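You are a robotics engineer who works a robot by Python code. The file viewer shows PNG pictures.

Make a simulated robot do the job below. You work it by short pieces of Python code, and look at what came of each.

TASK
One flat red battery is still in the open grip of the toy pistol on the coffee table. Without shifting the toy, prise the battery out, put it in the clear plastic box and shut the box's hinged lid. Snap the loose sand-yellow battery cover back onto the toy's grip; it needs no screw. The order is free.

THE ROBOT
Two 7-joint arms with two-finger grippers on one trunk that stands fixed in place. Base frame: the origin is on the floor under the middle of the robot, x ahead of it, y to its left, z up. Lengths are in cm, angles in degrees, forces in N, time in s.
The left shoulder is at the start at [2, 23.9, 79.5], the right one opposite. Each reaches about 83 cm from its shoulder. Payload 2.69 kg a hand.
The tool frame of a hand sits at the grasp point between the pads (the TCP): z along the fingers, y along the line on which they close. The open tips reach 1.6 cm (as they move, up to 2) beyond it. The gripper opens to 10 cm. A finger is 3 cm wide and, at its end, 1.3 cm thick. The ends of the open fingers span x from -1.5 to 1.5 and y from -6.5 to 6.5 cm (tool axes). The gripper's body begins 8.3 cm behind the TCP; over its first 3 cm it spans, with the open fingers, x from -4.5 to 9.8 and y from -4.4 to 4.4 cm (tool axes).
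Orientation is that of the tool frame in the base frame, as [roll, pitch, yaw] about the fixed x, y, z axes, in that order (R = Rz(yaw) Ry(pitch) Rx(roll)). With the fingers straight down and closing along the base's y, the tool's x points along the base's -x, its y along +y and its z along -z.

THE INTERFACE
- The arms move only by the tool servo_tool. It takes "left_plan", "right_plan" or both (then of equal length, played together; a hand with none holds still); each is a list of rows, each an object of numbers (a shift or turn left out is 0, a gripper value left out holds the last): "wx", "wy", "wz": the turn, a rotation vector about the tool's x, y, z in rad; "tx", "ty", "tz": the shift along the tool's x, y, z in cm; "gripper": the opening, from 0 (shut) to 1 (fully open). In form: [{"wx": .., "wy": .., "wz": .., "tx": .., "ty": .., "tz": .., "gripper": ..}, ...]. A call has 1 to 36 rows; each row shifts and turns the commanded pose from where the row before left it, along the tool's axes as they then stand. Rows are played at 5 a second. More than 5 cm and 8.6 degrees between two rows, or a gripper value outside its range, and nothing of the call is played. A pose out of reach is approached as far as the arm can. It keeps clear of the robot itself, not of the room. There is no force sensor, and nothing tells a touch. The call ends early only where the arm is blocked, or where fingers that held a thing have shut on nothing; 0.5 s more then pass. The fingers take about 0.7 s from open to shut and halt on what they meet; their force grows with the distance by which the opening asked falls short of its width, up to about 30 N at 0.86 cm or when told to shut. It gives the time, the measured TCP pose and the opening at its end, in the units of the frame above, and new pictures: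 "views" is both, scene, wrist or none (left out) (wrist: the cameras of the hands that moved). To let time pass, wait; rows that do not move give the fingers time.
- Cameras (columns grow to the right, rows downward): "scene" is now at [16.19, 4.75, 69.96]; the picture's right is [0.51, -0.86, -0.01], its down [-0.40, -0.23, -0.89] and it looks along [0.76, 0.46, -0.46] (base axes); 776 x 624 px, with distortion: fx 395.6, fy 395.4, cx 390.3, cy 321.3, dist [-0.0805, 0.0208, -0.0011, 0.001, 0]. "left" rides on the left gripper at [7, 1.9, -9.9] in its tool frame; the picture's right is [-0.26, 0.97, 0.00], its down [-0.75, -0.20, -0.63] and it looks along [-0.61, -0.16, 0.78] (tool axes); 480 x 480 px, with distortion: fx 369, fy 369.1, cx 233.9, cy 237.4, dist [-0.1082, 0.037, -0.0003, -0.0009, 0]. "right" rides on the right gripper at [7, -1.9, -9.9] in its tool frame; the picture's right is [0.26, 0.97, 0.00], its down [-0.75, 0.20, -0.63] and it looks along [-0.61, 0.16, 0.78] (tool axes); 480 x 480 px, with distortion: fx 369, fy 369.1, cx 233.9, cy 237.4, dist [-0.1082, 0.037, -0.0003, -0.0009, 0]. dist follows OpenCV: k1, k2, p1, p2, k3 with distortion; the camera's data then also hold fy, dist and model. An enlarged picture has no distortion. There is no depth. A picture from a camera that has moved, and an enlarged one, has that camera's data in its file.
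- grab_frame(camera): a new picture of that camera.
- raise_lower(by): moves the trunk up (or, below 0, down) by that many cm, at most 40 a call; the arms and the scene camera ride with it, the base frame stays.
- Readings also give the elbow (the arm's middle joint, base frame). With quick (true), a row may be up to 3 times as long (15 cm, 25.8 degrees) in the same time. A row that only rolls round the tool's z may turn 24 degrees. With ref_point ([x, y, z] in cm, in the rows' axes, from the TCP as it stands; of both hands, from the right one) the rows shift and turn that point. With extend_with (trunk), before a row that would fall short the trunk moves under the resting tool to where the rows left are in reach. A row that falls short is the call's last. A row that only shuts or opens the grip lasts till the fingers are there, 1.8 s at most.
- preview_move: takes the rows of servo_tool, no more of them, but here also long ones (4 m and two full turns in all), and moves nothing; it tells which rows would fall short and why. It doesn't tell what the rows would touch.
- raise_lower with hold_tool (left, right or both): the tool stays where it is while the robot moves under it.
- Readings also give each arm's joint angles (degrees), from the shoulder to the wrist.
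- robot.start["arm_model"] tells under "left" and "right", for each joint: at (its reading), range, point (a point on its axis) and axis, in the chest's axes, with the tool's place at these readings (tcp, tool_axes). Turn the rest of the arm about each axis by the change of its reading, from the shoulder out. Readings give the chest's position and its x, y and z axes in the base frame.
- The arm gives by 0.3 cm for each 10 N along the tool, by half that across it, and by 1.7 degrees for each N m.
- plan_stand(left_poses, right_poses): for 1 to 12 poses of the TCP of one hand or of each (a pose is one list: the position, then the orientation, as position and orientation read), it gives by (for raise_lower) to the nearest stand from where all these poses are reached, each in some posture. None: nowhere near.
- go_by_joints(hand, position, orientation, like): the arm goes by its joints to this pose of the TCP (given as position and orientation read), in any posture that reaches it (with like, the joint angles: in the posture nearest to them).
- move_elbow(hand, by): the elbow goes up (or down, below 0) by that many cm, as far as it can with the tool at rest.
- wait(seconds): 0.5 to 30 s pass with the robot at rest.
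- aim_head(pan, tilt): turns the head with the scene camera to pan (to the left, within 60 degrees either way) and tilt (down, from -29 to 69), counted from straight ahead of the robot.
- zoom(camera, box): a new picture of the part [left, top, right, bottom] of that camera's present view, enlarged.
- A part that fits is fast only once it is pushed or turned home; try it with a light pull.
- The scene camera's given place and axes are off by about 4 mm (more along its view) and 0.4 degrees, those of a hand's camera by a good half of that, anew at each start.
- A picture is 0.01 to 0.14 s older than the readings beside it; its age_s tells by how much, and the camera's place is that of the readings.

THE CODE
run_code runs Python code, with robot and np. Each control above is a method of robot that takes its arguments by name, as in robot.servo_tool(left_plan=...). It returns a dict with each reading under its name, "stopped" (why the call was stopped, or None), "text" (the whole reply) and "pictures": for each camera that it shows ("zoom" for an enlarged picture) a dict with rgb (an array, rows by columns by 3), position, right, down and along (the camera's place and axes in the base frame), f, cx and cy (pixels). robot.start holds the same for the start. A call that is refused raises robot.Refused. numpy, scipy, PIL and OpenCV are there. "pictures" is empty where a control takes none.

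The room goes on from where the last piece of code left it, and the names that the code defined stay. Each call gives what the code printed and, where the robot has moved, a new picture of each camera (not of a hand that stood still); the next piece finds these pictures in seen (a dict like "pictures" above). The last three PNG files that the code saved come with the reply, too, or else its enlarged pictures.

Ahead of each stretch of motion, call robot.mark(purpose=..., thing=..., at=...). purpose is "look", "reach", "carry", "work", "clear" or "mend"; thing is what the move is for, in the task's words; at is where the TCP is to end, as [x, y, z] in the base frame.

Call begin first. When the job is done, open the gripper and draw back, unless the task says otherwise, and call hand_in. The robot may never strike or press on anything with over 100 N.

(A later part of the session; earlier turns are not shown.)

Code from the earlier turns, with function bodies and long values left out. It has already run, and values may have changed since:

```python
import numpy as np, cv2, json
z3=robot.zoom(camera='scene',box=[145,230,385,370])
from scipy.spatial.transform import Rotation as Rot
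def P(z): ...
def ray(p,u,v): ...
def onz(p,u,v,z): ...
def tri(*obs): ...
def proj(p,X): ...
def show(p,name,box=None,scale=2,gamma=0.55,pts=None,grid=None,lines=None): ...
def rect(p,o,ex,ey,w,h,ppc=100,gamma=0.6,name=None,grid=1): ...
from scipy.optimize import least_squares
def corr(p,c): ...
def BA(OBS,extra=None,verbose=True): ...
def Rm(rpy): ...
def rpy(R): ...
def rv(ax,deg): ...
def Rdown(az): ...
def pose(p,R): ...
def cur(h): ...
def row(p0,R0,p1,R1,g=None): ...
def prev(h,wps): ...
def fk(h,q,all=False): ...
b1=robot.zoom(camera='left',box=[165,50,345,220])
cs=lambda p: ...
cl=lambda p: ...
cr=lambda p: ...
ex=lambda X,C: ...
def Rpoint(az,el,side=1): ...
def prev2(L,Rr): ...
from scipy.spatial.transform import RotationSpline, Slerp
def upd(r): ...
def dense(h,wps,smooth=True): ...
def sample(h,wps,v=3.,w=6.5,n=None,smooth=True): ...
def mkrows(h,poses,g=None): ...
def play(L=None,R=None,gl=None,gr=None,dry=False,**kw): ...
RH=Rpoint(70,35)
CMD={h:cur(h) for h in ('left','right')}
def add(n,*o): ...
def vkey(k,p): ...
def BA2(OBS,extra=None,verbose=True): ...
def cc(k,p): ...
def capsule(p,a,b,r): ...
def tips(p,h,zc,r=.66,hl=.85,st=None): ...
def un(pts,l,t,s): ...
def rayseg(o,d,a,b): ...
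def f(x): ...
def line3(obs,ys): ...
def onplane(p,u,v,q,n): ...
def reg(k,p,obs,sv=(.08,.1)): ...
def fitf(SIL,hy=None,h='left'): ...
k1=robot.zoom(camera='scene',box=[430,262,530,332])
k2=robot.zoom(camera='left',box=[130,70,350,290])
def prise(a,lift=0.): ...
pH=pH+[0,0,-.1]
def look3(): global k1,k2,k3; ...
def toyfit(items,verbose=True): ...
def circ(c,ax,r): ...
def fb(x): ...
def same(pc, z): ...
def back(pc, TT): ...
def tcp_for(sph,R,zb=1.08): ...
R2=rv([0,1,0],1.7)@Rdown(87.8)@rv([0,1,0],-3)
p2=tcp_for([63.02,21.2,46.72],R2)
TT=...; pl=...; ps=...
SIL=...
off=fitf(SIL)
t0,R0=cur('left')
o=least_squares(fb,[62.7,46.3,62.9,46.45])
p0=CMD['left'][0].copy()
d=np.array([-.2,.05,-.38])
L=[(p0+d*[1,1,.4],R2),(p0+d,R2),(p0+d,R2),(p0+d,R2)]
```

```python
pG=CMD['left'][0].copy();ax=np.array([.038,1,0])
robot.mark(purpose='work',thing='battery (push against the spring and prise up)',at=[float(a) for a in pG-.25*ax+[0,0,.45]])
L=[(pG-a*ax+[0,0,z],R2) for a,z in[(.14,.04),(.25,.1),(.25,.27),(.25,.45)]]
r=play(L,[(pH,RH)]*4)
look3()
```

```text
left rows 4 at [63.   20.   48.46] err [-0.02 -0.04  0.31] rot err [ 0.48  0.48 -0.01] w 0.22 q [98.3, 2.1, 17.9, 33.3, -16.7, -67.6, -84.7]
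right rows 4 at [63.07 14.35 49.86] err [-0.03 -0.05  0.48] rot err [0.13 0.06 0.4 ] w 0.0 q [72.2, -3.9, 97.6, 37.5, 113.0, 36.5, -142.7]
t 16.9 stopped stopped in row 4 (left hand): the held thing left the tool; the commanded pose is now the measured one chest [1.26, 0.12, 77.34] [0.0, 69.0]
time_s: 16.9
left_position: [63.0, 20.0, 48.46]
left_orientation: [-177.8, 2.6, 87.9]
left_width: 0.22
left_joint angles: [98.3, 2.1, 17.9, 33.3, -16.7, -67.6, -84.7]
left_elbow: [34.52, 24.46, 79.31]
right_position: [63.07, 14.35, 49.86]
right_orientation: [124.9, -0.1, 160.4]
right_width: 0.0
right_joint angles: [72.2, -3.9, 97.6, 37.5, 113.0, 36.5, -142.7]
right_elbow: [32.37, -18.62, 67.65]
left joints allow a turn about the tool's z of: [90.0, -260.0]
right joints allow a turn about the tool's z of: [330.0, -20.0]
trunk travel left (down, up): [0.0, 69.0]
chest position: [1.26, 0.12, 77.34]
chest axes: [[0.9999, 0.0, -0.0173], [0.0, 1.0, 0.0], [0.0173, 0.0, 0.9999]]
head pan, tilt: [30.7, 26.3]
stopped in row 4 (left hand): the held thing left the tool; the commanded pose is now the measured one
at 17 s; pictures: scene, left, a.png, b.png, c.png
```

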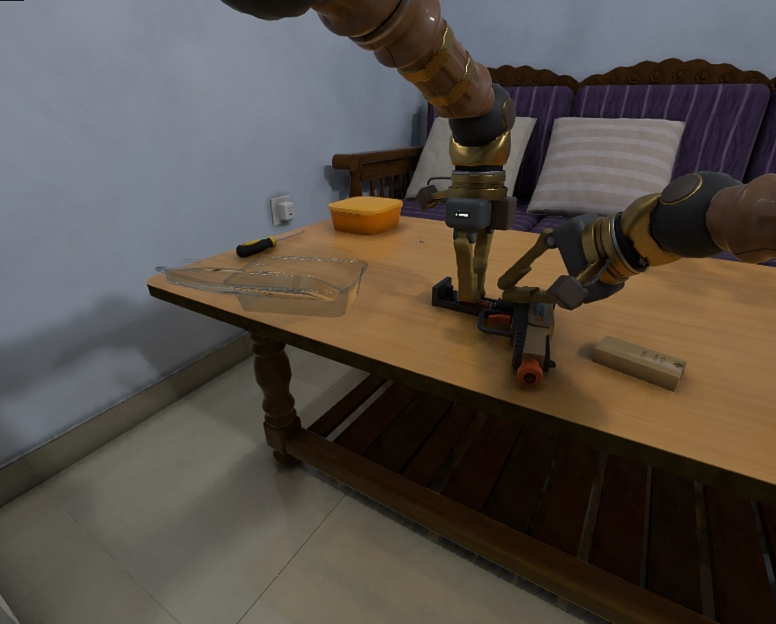

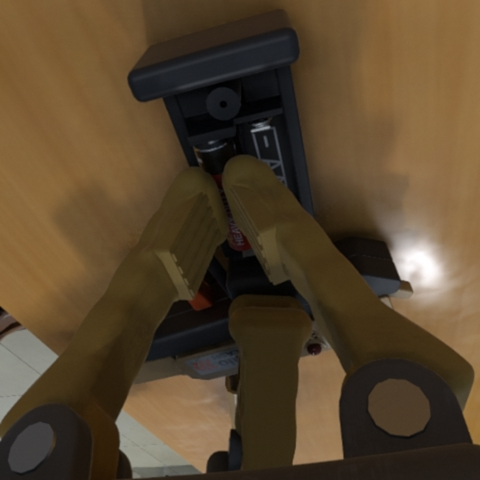

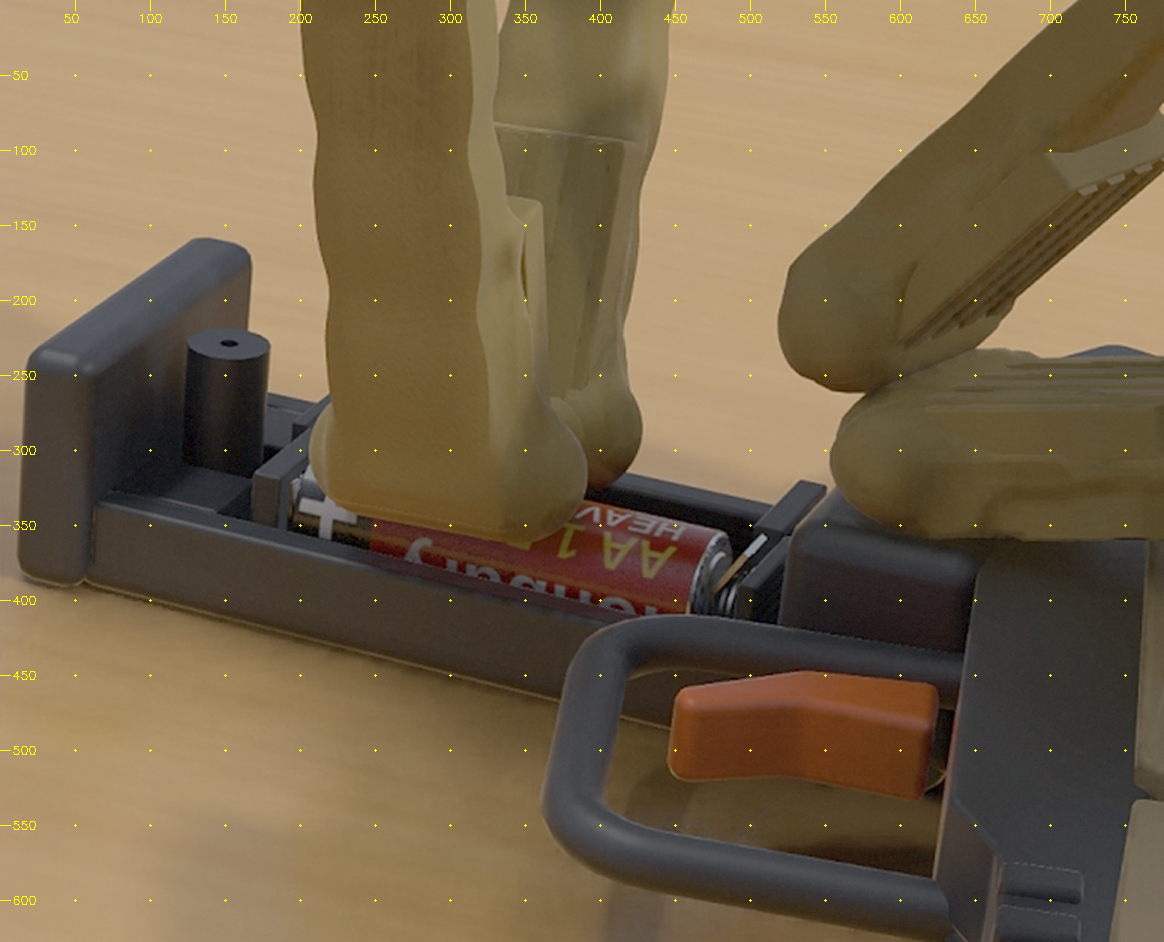

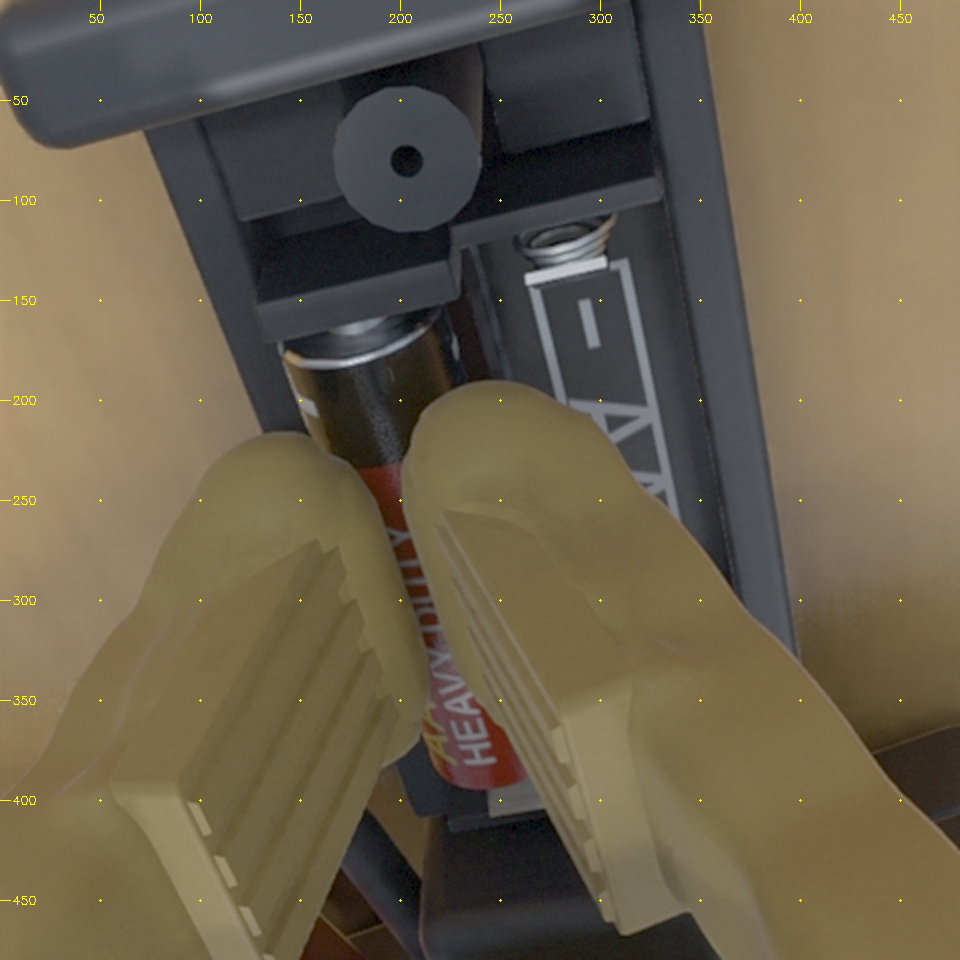

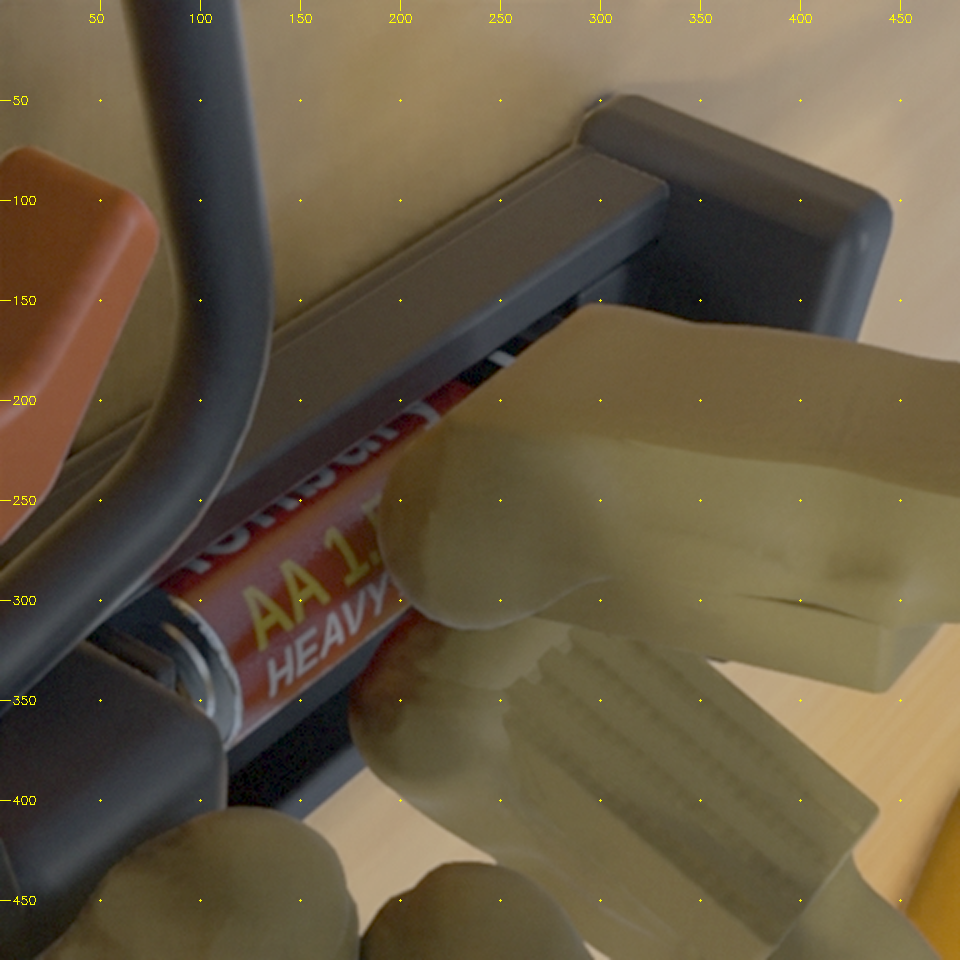

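```python
CMD={h:cur(h) for h in('left','right')}
TT,(ps,pl)=toyfit([('s',k1,{'boss':(153,228.7),'pw_no':(169,314),'qw_fi':(533,319.5)}),('l',k2,{'boss':(203.3,80.3),'pw_no':(128,152),'pw_ni':(134,171.5),'pw_fo':(223,129),'pw_fi':(229,149.5)})])
SIL=[(ps,-1,un([(309,455),(318,487),(345,513),(430,528),(520,541),(565,522),(587,470)],0,0,1.5)),
(ps,1,un([(642,428),(630,467),(597,487)],0,0,1.5)),
(pl,-1,un([(285,432),(232,450),(335,453),(372,495),(400,570),(428,670)],0,0,2)),
(pl,1,un([(497,380),(450,391),(416,424),(402,485),(420,575),(455,675)],0,0,2))]
off=fitf(SIL);t0,R0=cur('left');print('spheres',[t0+R0@(off+[.86,s*.91,0]) for s in(-1,1)])
BS=[(ps,un([(590,502),(640,513),(715,530)],0,0,1.5)),(pl,un([(281,352),(310,432),(435,765),(443,312),(467,380)],0,0,2))]
o=least_squares(fb,[62.7,46.3,62.9,46.45]);print(o.x,o.fun)
print('wall corner',TT([61.54,19.7,46.15]),'div',TT([63.64,19.7,46.1]))
from scipy.optimize import fsolve
C=np.array([-.8,-.12]);th20=np.arcsin(.12/.71);th10=np.arcsin(.52/1.49);N0=np.array([-1.98,-.05])
cs_=lambda a:np.array([np.cos(a),np.sin(a)])
F0=C+.71*cs_(th20)+1.49*cs_(th10);a0=np.arctan2(*(F0-N0)[::-1])
for t2 in(10,20,30,40,50,60):
    def g(da,ret=False):
        t1=th10+(.71*(np.radians(t2)-th20)+.78*da[0])/1.49;B=C+.71*cs_(np.radians(t2));F=B+1.49*cs_(t1);N=N0+[0,-.78*da[0]*0]
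        if ret: return np.degrees(t1),B,F,N,np.linalg.norm(F-N)-1.6,(F+N)/2
        return np.arctan2(*(F-N)[::-1])-a0-da[0]
    da=fsolve(g,[0.]);print(t2,np.degrees(a0+da),g(da,True))
```

```text
toy [ 0.   -0.16 -0.87] [[ 0.01  0.01 -0.01 -0.01  0.02  0.  ]
 [-0.01 -0.11 -0.04  0.04  0.   -0.  ]] cost 3.7584449350643974
offset [-0.01 -0.24  0.96] mid [62.72 19.96 47.51] [-0.03  0.    0.04  0.01 -0.01 -0.01 -0.01 -0.04  0.   -0.02  0.01 -0.04 -0.01  0.02  0.04 -0.01 -0.01  0.   -0.01 -0.02  0.04  0.02]
spheres [array([61.84, 20.86, 47.5 ]), array([63.66, 20.79, 47.43])]
[62.62 46.24 62.78 46.2 ] [ 0.    0.   -0.01 -0.01 -0.    0.   -0.02  0.01]
wall corner [61.6  19.57 46.15] div [63.7  19.53 46.1 ]
10 [10.02] (np.float64(20.631818705000832), array([-0.1,  0. ]), array([1.29, 0.53]), array([-1.98, -0.05]), np.float64(1.7243391772493792), array([-0.34,  0.24]))
20 [15.55] (np.float64(28.292394023222304), array([-0.13,  0.12]), array([1.18, 0.83]), array([-1.98, -0.05]), np.float64(1.6792061188286622), array([-0.4 ,  0.39]))
30 [21.15] (np.float64(35.98687497149499), array([-0.19,  0.23]), array([1.02, 1.11]), array([-1.98, -0.05]), np.float64(1.6171259868532477), array([-0.48,  0.53]))
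40 [26.83] (np.float64(43.72551212029691), array([-0.26,  0.34]), array([0.82, 1.37]), array([-1.98, -0.05]), np.float64(1.5383904000643445), array([-0.58,  0.66]))
50 [32.61] (np.float64(51.52092115567803), array([-0.34,  0.42]), array([0.58, 1.59]), array([-1.98, -0.05]), np.float64(1.443381458187996), array([-0.7 ,  0.77]))
60 [38.54] (np.float64(59.389130119111584), array([-0.45,  0.49]), array([0.31, 1.78]), array([-1.98, -0.05]), np.float64(1.33256433858555), array([-0.83,  0.86]))
at 17 s; pictures: none, as the robot has not moved
```

```python
t0,R0=cur('left');OFF=np.array([62.72,19.96,47.51])-(t0+R0@[0,0,.96]);print(OFF)
AZ=87.7;axB=np.array([np.cos(np.radians(AZ)),np.sin(np.radians(AZ)),0]);eu=np.array([axB[1],-axB[0],0])
def Rlean(a): return rv(axB,-a)@Rdown(AZ)
def at_mid(m,a,zb=1.1): R=Rlean(a);return np.array(m)-R@[0,0,zb]-OFF,R
M0=np.array([62.47,19.9,46.48])
robot.mark(purpose='mend',thing='battery (brace on the grip wall, finger behind the battery)',at=[float(a) for a in at_mid(M0,10)[0]])
pH,RH=CMD['right'];pH0=pH.copy();pH=pH+[0,0,-.35]
L=[at_mid([62.7,19.95,47.5],-1),at_mid([62.58,19.92,47.45],3),at_mid([62.48,19.9,47.2],7.5),at_mid(M0+[0,0,.35],10),at_mid(M0+[0,0,.1],10)]
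r=play(L,[(pH0+[0,0,-.15],RH)]+[(pH,RH)]*4,gl={0:.21})
look3()
```

```text
[-0.24  0.    0.01]
left rows 5 at [62.38 19.91 47.62] err [-0.14  0.   -0.03] rot err [-0.12 -0.5   0.  ] w 2.11 q [109.7, 3.0, 13.3, 61.1, -20.9, -39.3, -76.8]
right rows 5 at [63.09 14.35 49.85] err [0.02 0.   0.34] rot err [ 0.22 -0.29 -0.1 ] w 0.0 q [72.0, -4.0, 98.0, 37.2, 113.1, 36.4, -143.3]
t 18.5 stopped None chest [1.22, 0.11, 77.35] [0.0, 69.0]
at 18 s; pictures: scene, left, a.png, b.png, c.png
```

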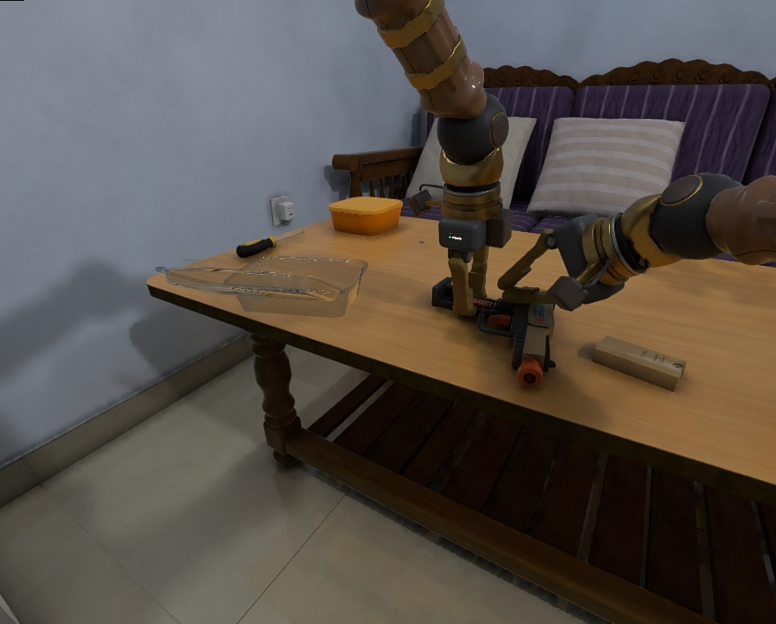

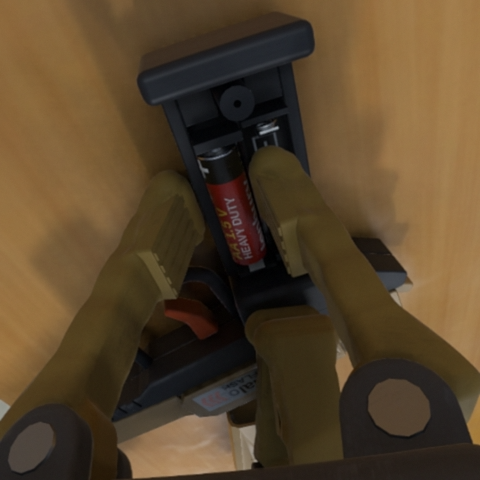

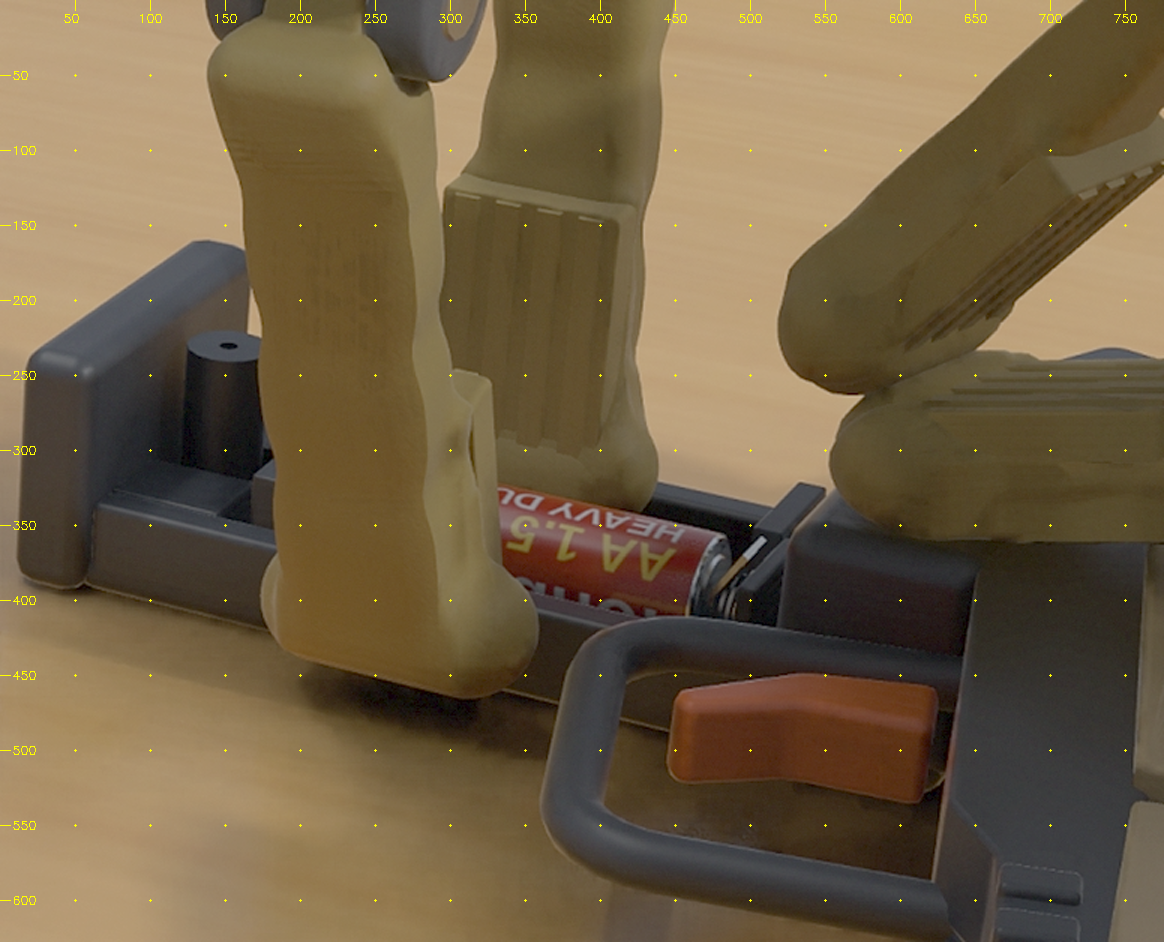

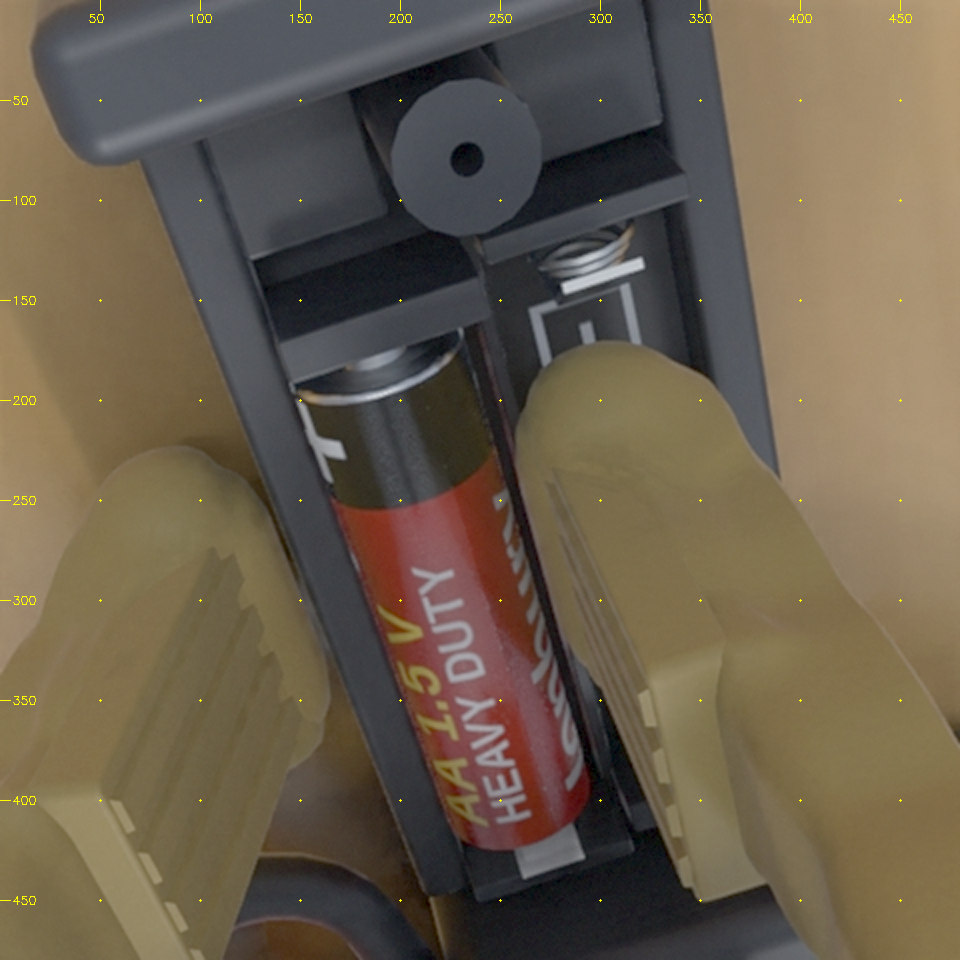

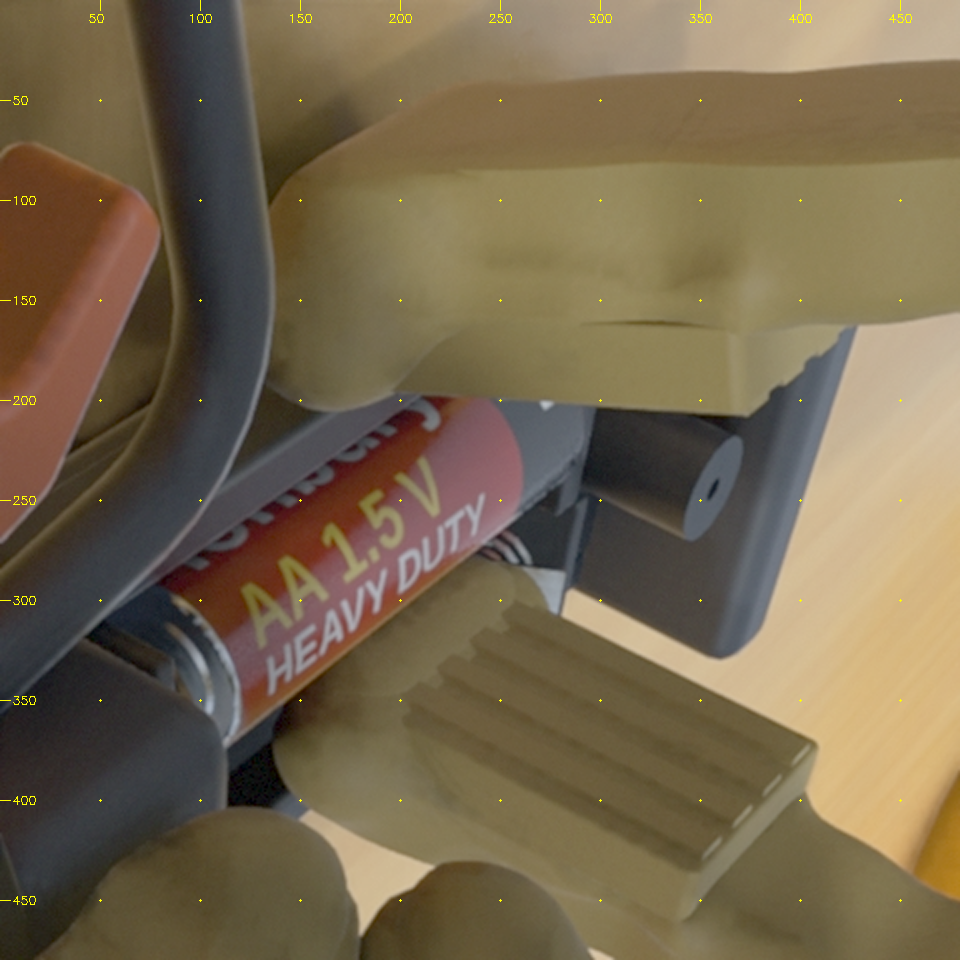

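```python
TT,(ps,pl)=toyfit([('s',k1,{'boss':(152.5,230.7),'pw_no':(168.5,316),'qw_fi':(532.5,321.5)}),('l',k2,{'boss':(233.5,79.5),'pw_no':(139,171),'pw_ni':(145.5,191),'pw_fo':(238.5,139),'pw_fi':(245,159)})])
SIL=[(ps,-1,un([(261,595),(270,630),(300,657),(380,677),(470,697),(515,680),(539,630)],0,0,1.5)),
(ps,1,un([(658,468),(652,492)],0,0,1.5)),
(pl,-1,un([(175,446),(122,466),(222,468),(262,510),(295,582),(327,680)],0,0,2)),
(pl,1,un([(612,340),(563,353),(530,388),(516,445),(535,538),(563,620)],0,0,2))]
off=fitf(SIL);t0,R0=cur('left');print('bulbs',[t0+R0@(off+[0,s*1.855,0]) for s in(-1,1)])
BS=[(ps,un([(520,490),(640,515),(715,532)],0,0,1.5)),(pl,un([(297,400),(334,503),(455,835),(466,345),(496,457),(588,775)],0,0,2))]
o=least_squares(fb,[62.7,46.3,62.9,46.45]);print(o.x,o.fun)
print('wall corner',TT([61.54,19.9,46.15]),'div',TT([63.64,19.9,46.1]))
play([at_mid(M0+[-.35*f,0,.52*f],10+23*f) for f in(.25,.5,.75,1,1.2)],dry=True)
```

```text
toy [-0.01 -0.08 -1.08] [[-0.   -0.   -0.    0.   -0.    0.  ]
 [ 0.04  0.01 -0.02  0.    0.02 -0.  ]] cost 2.9050864538370194
offset [ 0.11 -0.09  1.13] mid [62.5  20.01 46.49] [-0.04 -0.02  0.01  0.    0.01  0.01  0.01 -0.04 -0.03  0.02 -0.02 -0.04 -0.01  0.03 -0.02  0.    0.02  0.   -0.01  0.02 -0.03]
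bulbs [array([60.68, 20.08, 46.15]), array([64.33, 19.94, 46.83])]
[62.65 46.25 62.83 46.18] [ 0.    0.01 -0.   -0.01 -0.   -0.   -0.   -0.02 -0.  ]
wall corner [61.61 19.84 46.15] div [63.71 19.8  46.1 ]
PREVIEW 5 every row is in reach
at 18 s; pictures: scene
```

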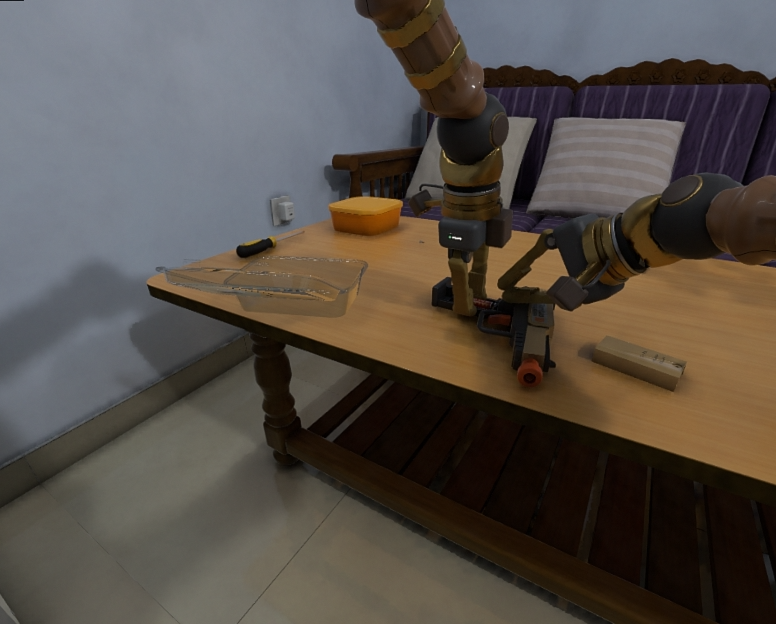

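```python
TA=[10,15.55,21.15,26.8,32.6,38.5];TU=np.array([-.34,-.40,-.48,-.58,-.70,-.83])+.34;TH=np.array([.24,.39,.53,.66,.77,.86])-.24
M1=M0+[-.02,0,.08]
def roll(a): return at_mid(M1+eu*np.interp(a,TA,TU)+[0,0,np.interp(a,TA,TH)-.35*np.radians(a-10)],a)
robot.mark(purpose='work',thing='battery (prise it up against the rim of the grip)',at=[float(a) for a in roll(25)[0]])
L=[roll(10)]+[roll(a) for a in(12,16,20,23.5,25)]
r=play(L,gl={0:.09})
look3()
```

```text
left rows 6 at [61.87 19.91 48.19] err [-0.15 -0.01  0.35] rot err [-0.44 -0.88  0.  ] w 1.36 q [117.4, -0.6, 5.5, 80.9, -23.1, -10.6, -68.4]
t 20.5 stopped None chest [1.26, 0.03, 77.31] [0.0, 69.0]
at 21 s; pictures: scene, left, a.png, b.png, c.png
```

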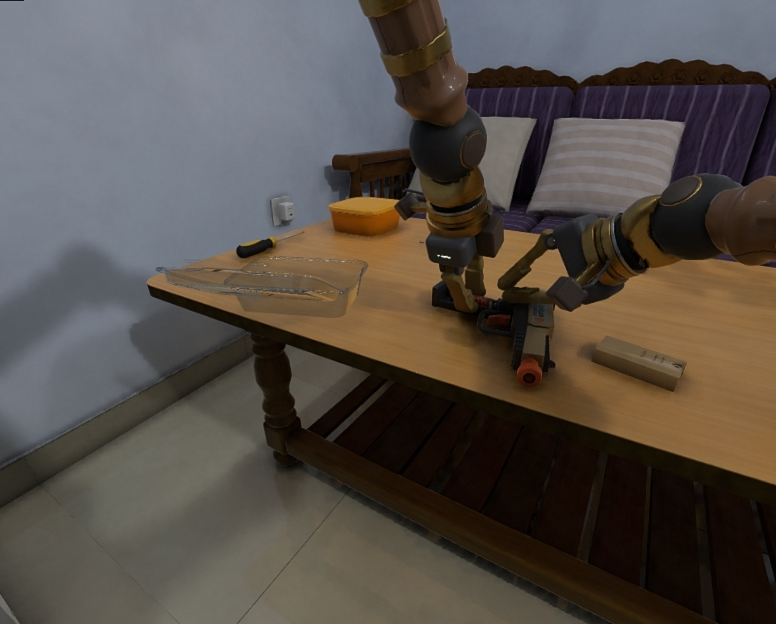

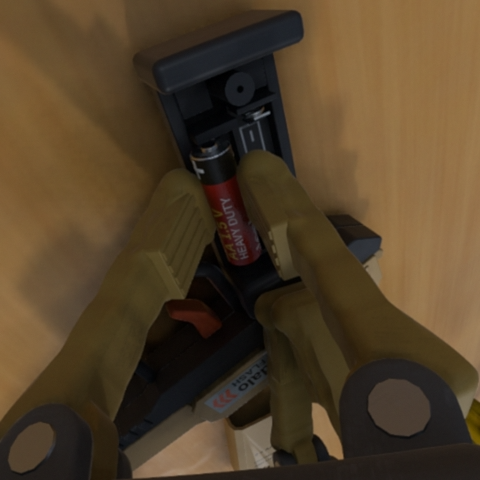

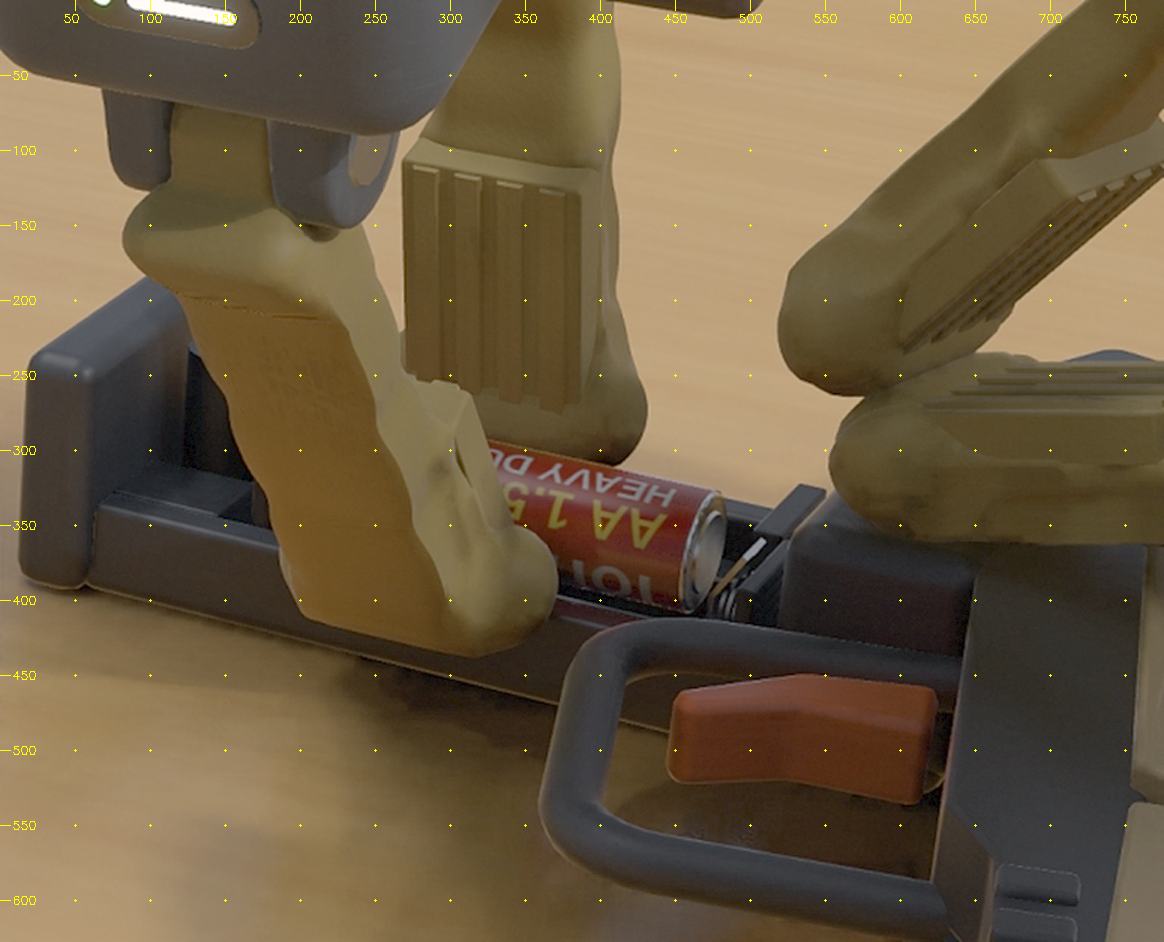

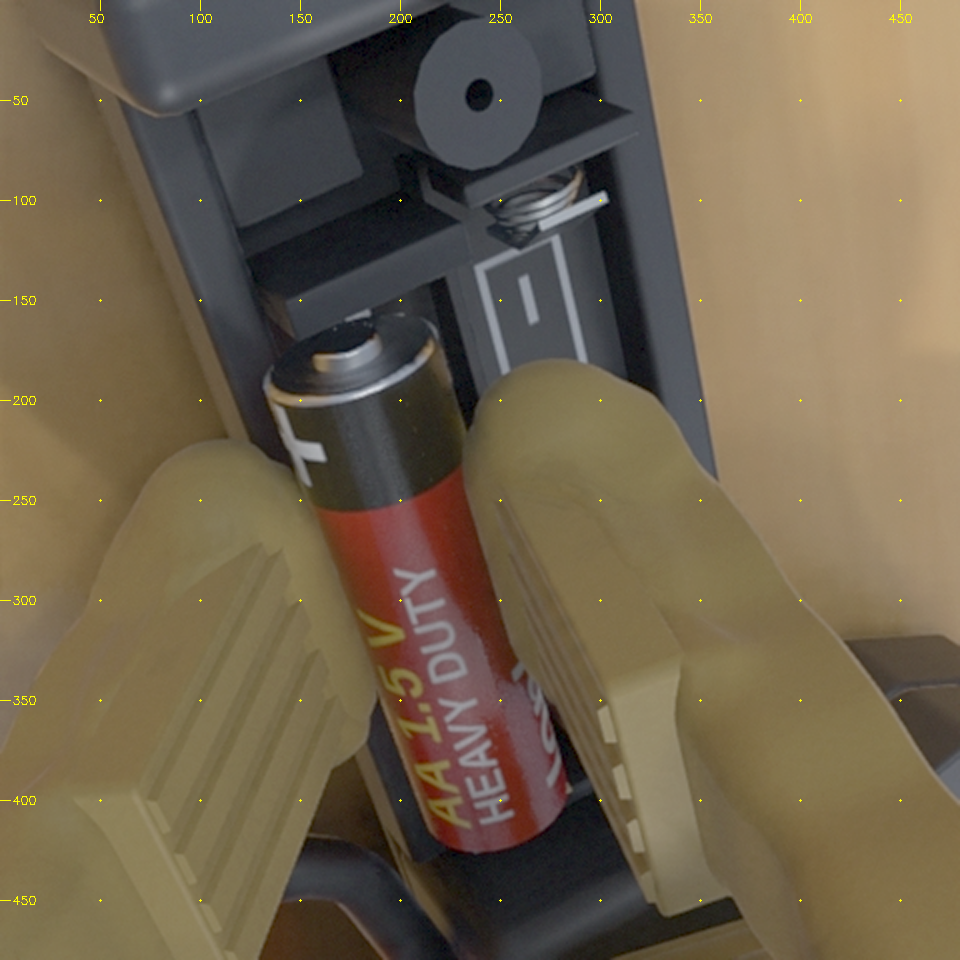

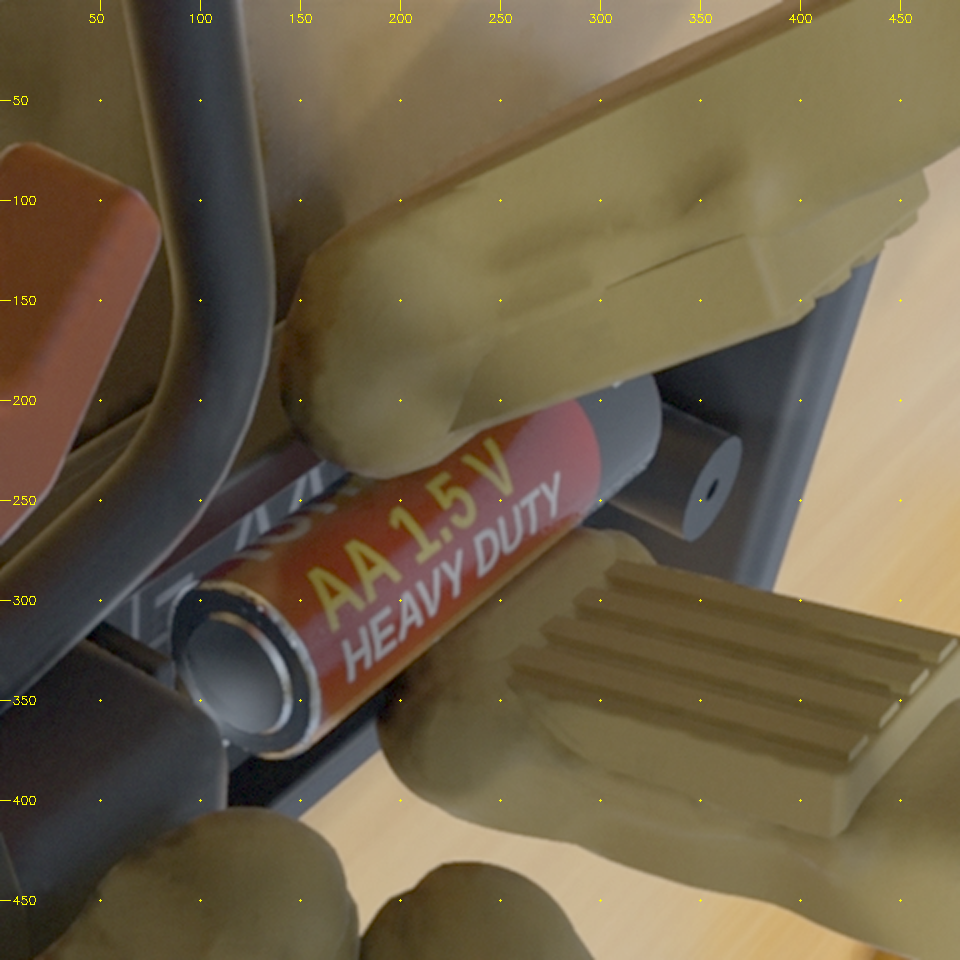

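```python
TT,(ps,pl)=toyfit([('s',k1,{'qw_fi':(532.5,322)}),('l',k2,{'boss':(239.7,47.3),'pw_no':(142,152),'pw_ni':(148,171),'pw_fi':(237,131)})])
SIL=[(ps,-1,un([(380,641),(470,657),(525,637),(557,582)],0,0,1.5)),
(ps,1,un([(647,410),(636,447)],0,0,1.5)),
(pl,-1,un([(215,440),(165,457),(260,455),(303,497),(338,585),(375,678)],0,0,2)),
(pl,1,un([(555,359),(510,371),(478,405),(465,460),(484,555),(520,650)],0,0,2))]
off=fitf(SIL);t0,R0=cur('left');print('bulbs',[t0+R0@(off+[0,s*1.48,0]) for s in(-1,1)])
BS=[(ps,un([(495,440),(620,467),(705,488),(600,594),(680,611)],0,0,1.5)),(pl,un([(265,390),(315,508),(400,745),(428,825),(438,335),(462,450),(570,790)],0,0,2))]
o=least_squares(fb,[62.5,46.9,62.6,47]);print(o.x,o.fun)
a=np.array([o.x[0],17.1,o.x[1]]);b=np.array([o.x[2],22.1,o.x[3]]);print('battery rel. to bulbs (tool)',R0.T@(a-t0)-off,R0.T@(b-t0)-off)
```

```text
toy [ 0.04 -0.12 -0.77] [[ 0.01  0.   -0.   -0.    0.02  0.  ]
 [-0.09 -0.11  0.05  0.04 -0.03 -0.01]] cost 3.5235895369192596
offset [ 0.05 -0.09  1.05] mid [62.24 19.94 47.21] [ 0.05 -0.01 -0.06  0.05 -0.03  0.01  0.01 -0.02 -0.01  0.02  0.03  0.07 -0.03  0.01  0.02  0.02  0.07 -0.  ]
bulbs [array([60.91, 19.99, 46.56]), array([63.57, 19.89, 47.85])]
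[62.3  46.94 62.46 46.94] [ 0.01  0.02 -0.01  0.01 -0.01 -0.   -0.05 -0.01  0.01  0.01 -0.07 -0.  ]
battery rel. to bulbs (tool) [-2.84  0.02  0.33] [2.17 0.01 0.28]
at 21 s; pictures: none, as the robot has not moved
```

```python
pG,RG=CMD['left']
robot.mark(purpose='work',thing='battery (lift it out of the grip)',at=[float(a) for a in pG+[-.3,0,2.2]])
L=[(pG+[x,0,z],RG) for x,z in[(-.03,.3),(-.08,.7),(-.15,1.3),(-.3,2.2)]]
r=play(L)
look3()
```

```text
left rows 4 at [61.75 20.03 50.05] err [0.03 0.11 0.01] rot err [-0.33 -0.79  0.1 ] w 1.36 q [120.4, -0.3, 5.8, 83.0, -23.2, -11.6, -68.4]
t 22.5 stopped None chest [1.29, 0.05, 77.31] [0.0, 69.0]
at 23 s; pictures: scene, left, a.png, b.png, c.png
```

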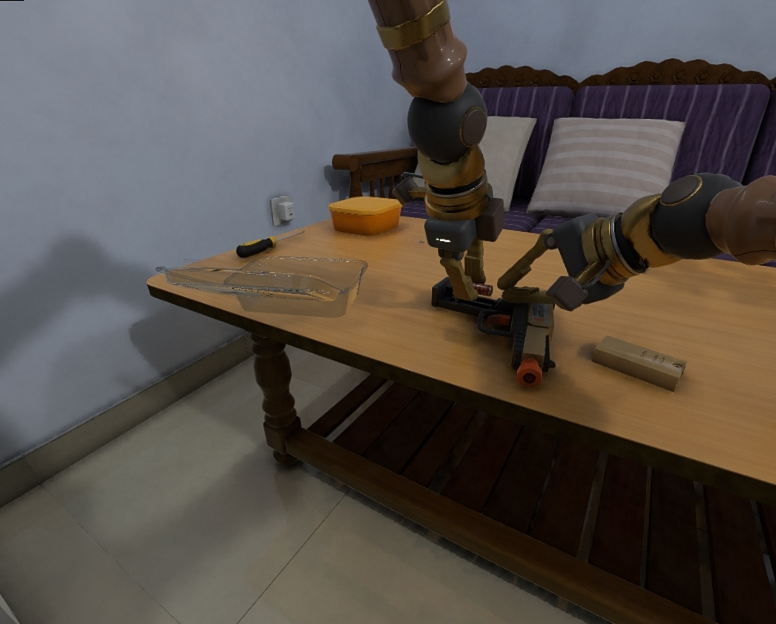

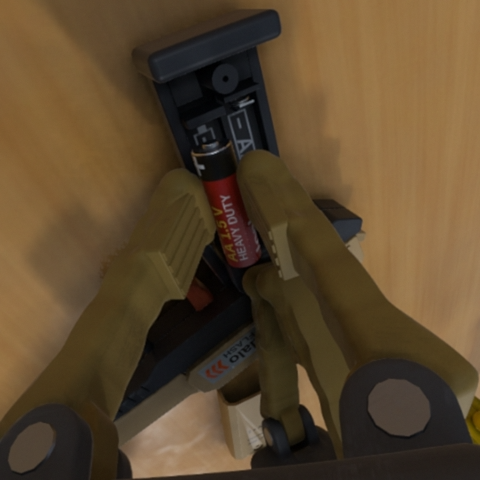

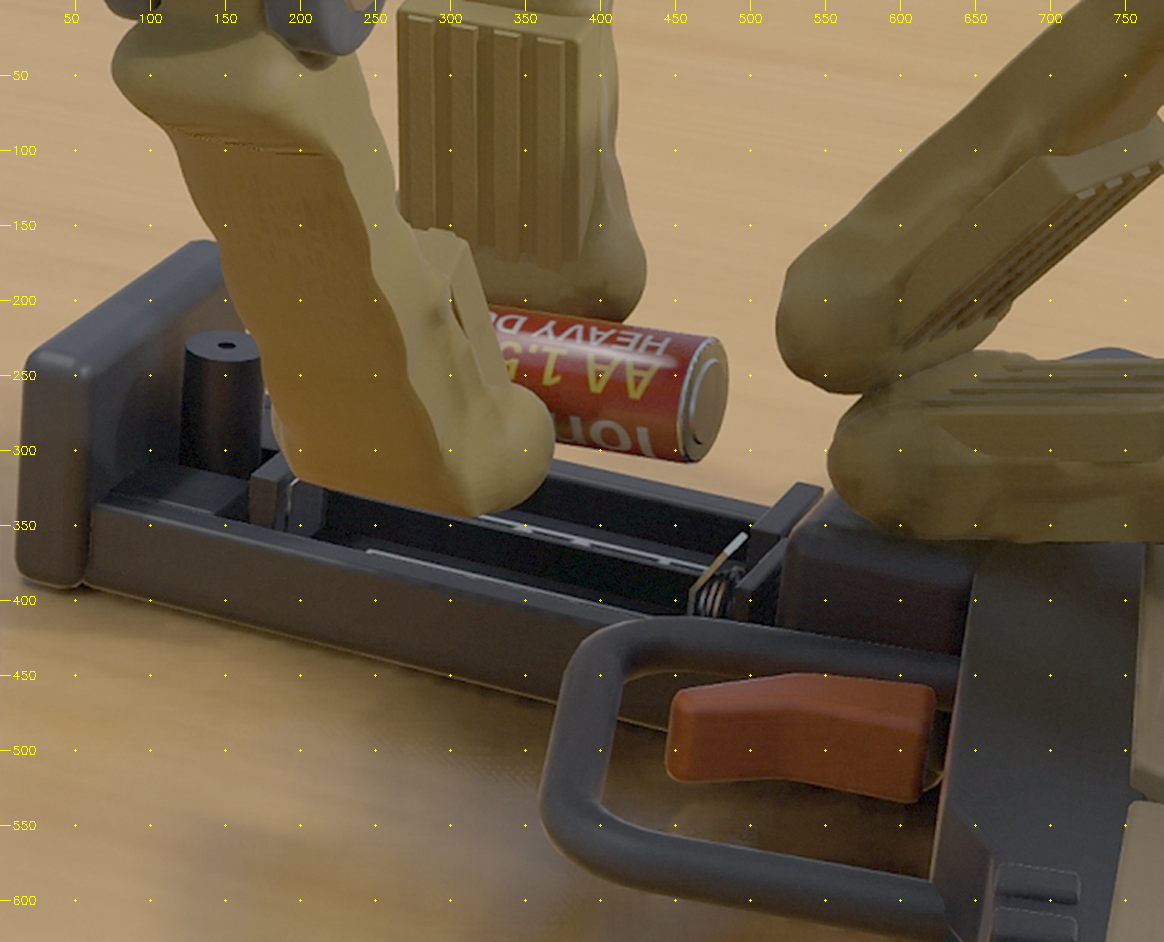

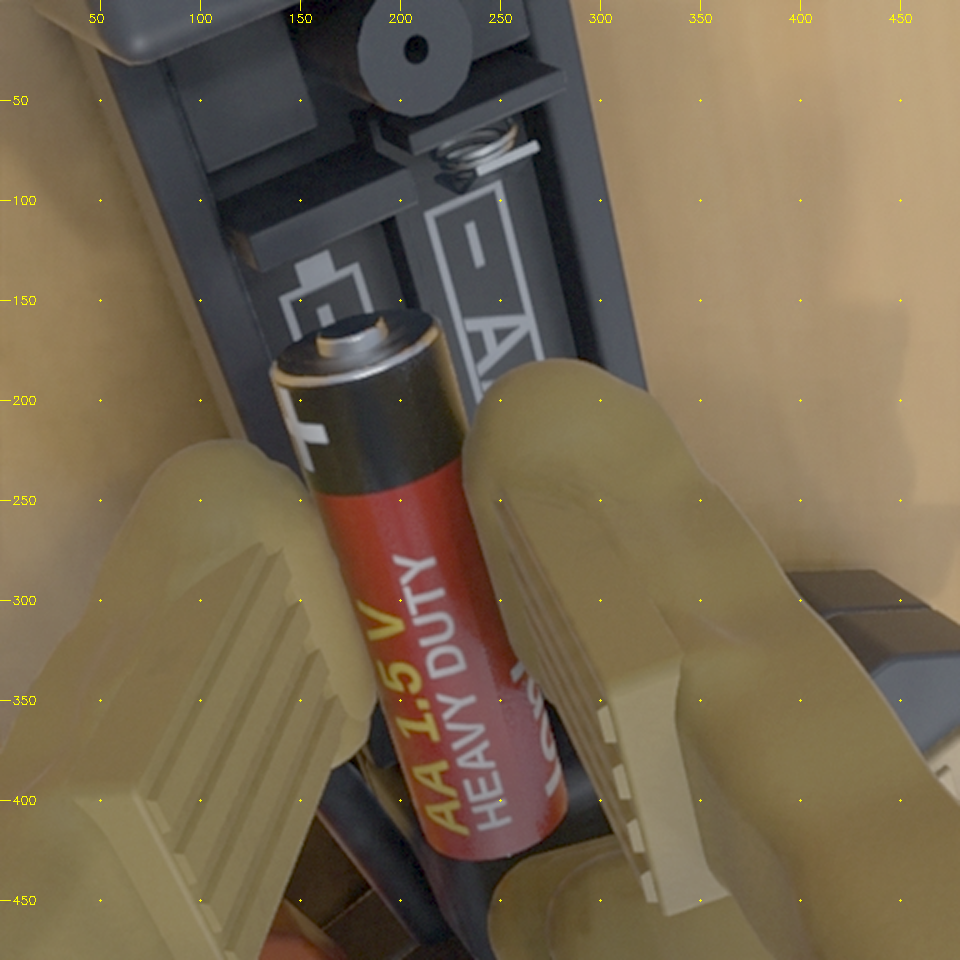

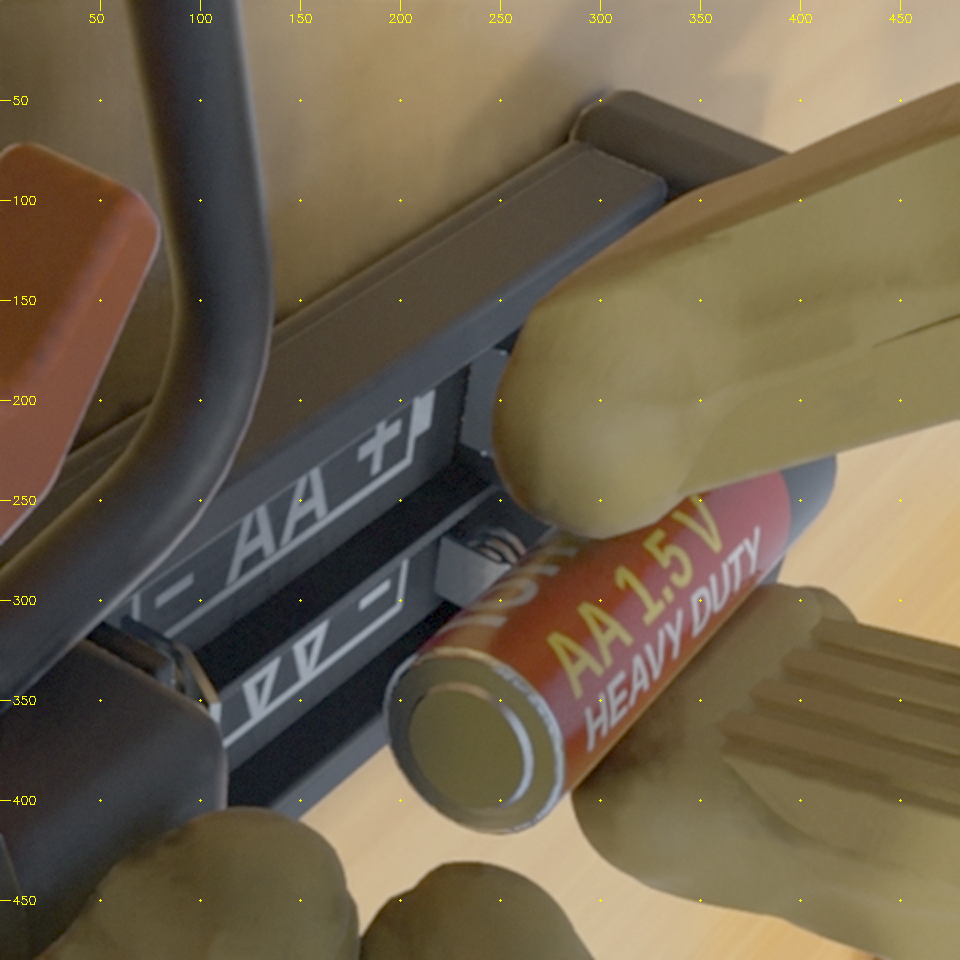

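```python
cs=lambda p:cc('s',p);cl=lambda p:cc('l',p)
nubs=[tri((cs(z3),*a),(cl(b1),*b))[0] for a,b in[((473,226),(378,324)),((642,236),(237,408))]];print(nubs)
hv=nubs[0]-nubs[1];hv[2]=0;hv/=np.linalg.norm(hv);hu=np.array([hv[1],-hv[0],0]);ez=np.array([0,0,1.])
hp=[onz(cl(b1),u,v,49.45) for u,v in[(60,240),(270,96)]];far=(nubs[0]+nubs[1])/2
H=hp[0]+hv*((far-hp[0])@hv);print('hinge',hp,H,'depth',(far-H)@hu,np.degrees(np.arctan2(hu[1],hu[0])))
BC=H+hu*6.3;RX=Rdown(111)
pG,RG=CMD['left'];pX=np.array([BC[0],BC[1],47.65])
sl=Slerp([0,1],Rot.from_matrix([RG,RX]))
L=sample('left',[(pG+[-.8,1.2,2.8],sl(.1).as_matrix()),([58.5,29,55.2],sl(.5).as_matrix()),([55.3,39,54],sl(.95).as_matrix()),(pX+[0,0,3],RX),(pX,RX)],v=2.6)
RP=Rpoint(50,40);pP=np.array([50,-20,58.])
sr=Slerp([0,1],Rot.from_matrix([RH,RP]))
Rr=sample('right',[(pH0+[-.1,-.3,1.5],RH),(pH0+[-1.5,-4,5],sr(.1).as_matrix()),(pP,RP)],n=len(L))
robot.mark(purpose='carry',thing='battery into the clear plastic box',at=[float(a) for a in pX])
r=play(L,Rr)
k1=robot.zoom(camera='scene',box=[215,215,385,345]);show(k1,'a.png',None,1.5,gamma=.7,grid=50)
```

```text
[array([58.32, 48.48, 49.2 ]), array([61.55, 40.41, 49.07])]
hinge [array([50.  , 34.38, 49.45]), array([46.18, 45.32, 49.45])] [47.9  39.62 49.45] depth 12.960836070286964 21.8277715336322
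left rows 14 at [53.64 41.89 47.4 ] err [-0.11 -0.08 -0.25] rot err [-0.32 -0.55  0.1 ] w 1.36 q [116.3, 25.9, 3.3, 70.3, -19.1, -44.3, -77.5]
right rows 14 at [ 49.57 -19.94  57.99] err [-0.43  0.06 -0.01] rot err [ 0.18 -0.41 -0.3 ] w 0.0 q [96.1, 66.9, 72.1, 117.4, 83.4, 27.0, -87.5]
t 26.5 stopped None chest [1.3, 0.02, 77.27] [0.0, 69.0]
at 27 s; pictures: scene, right, left, a.png
```

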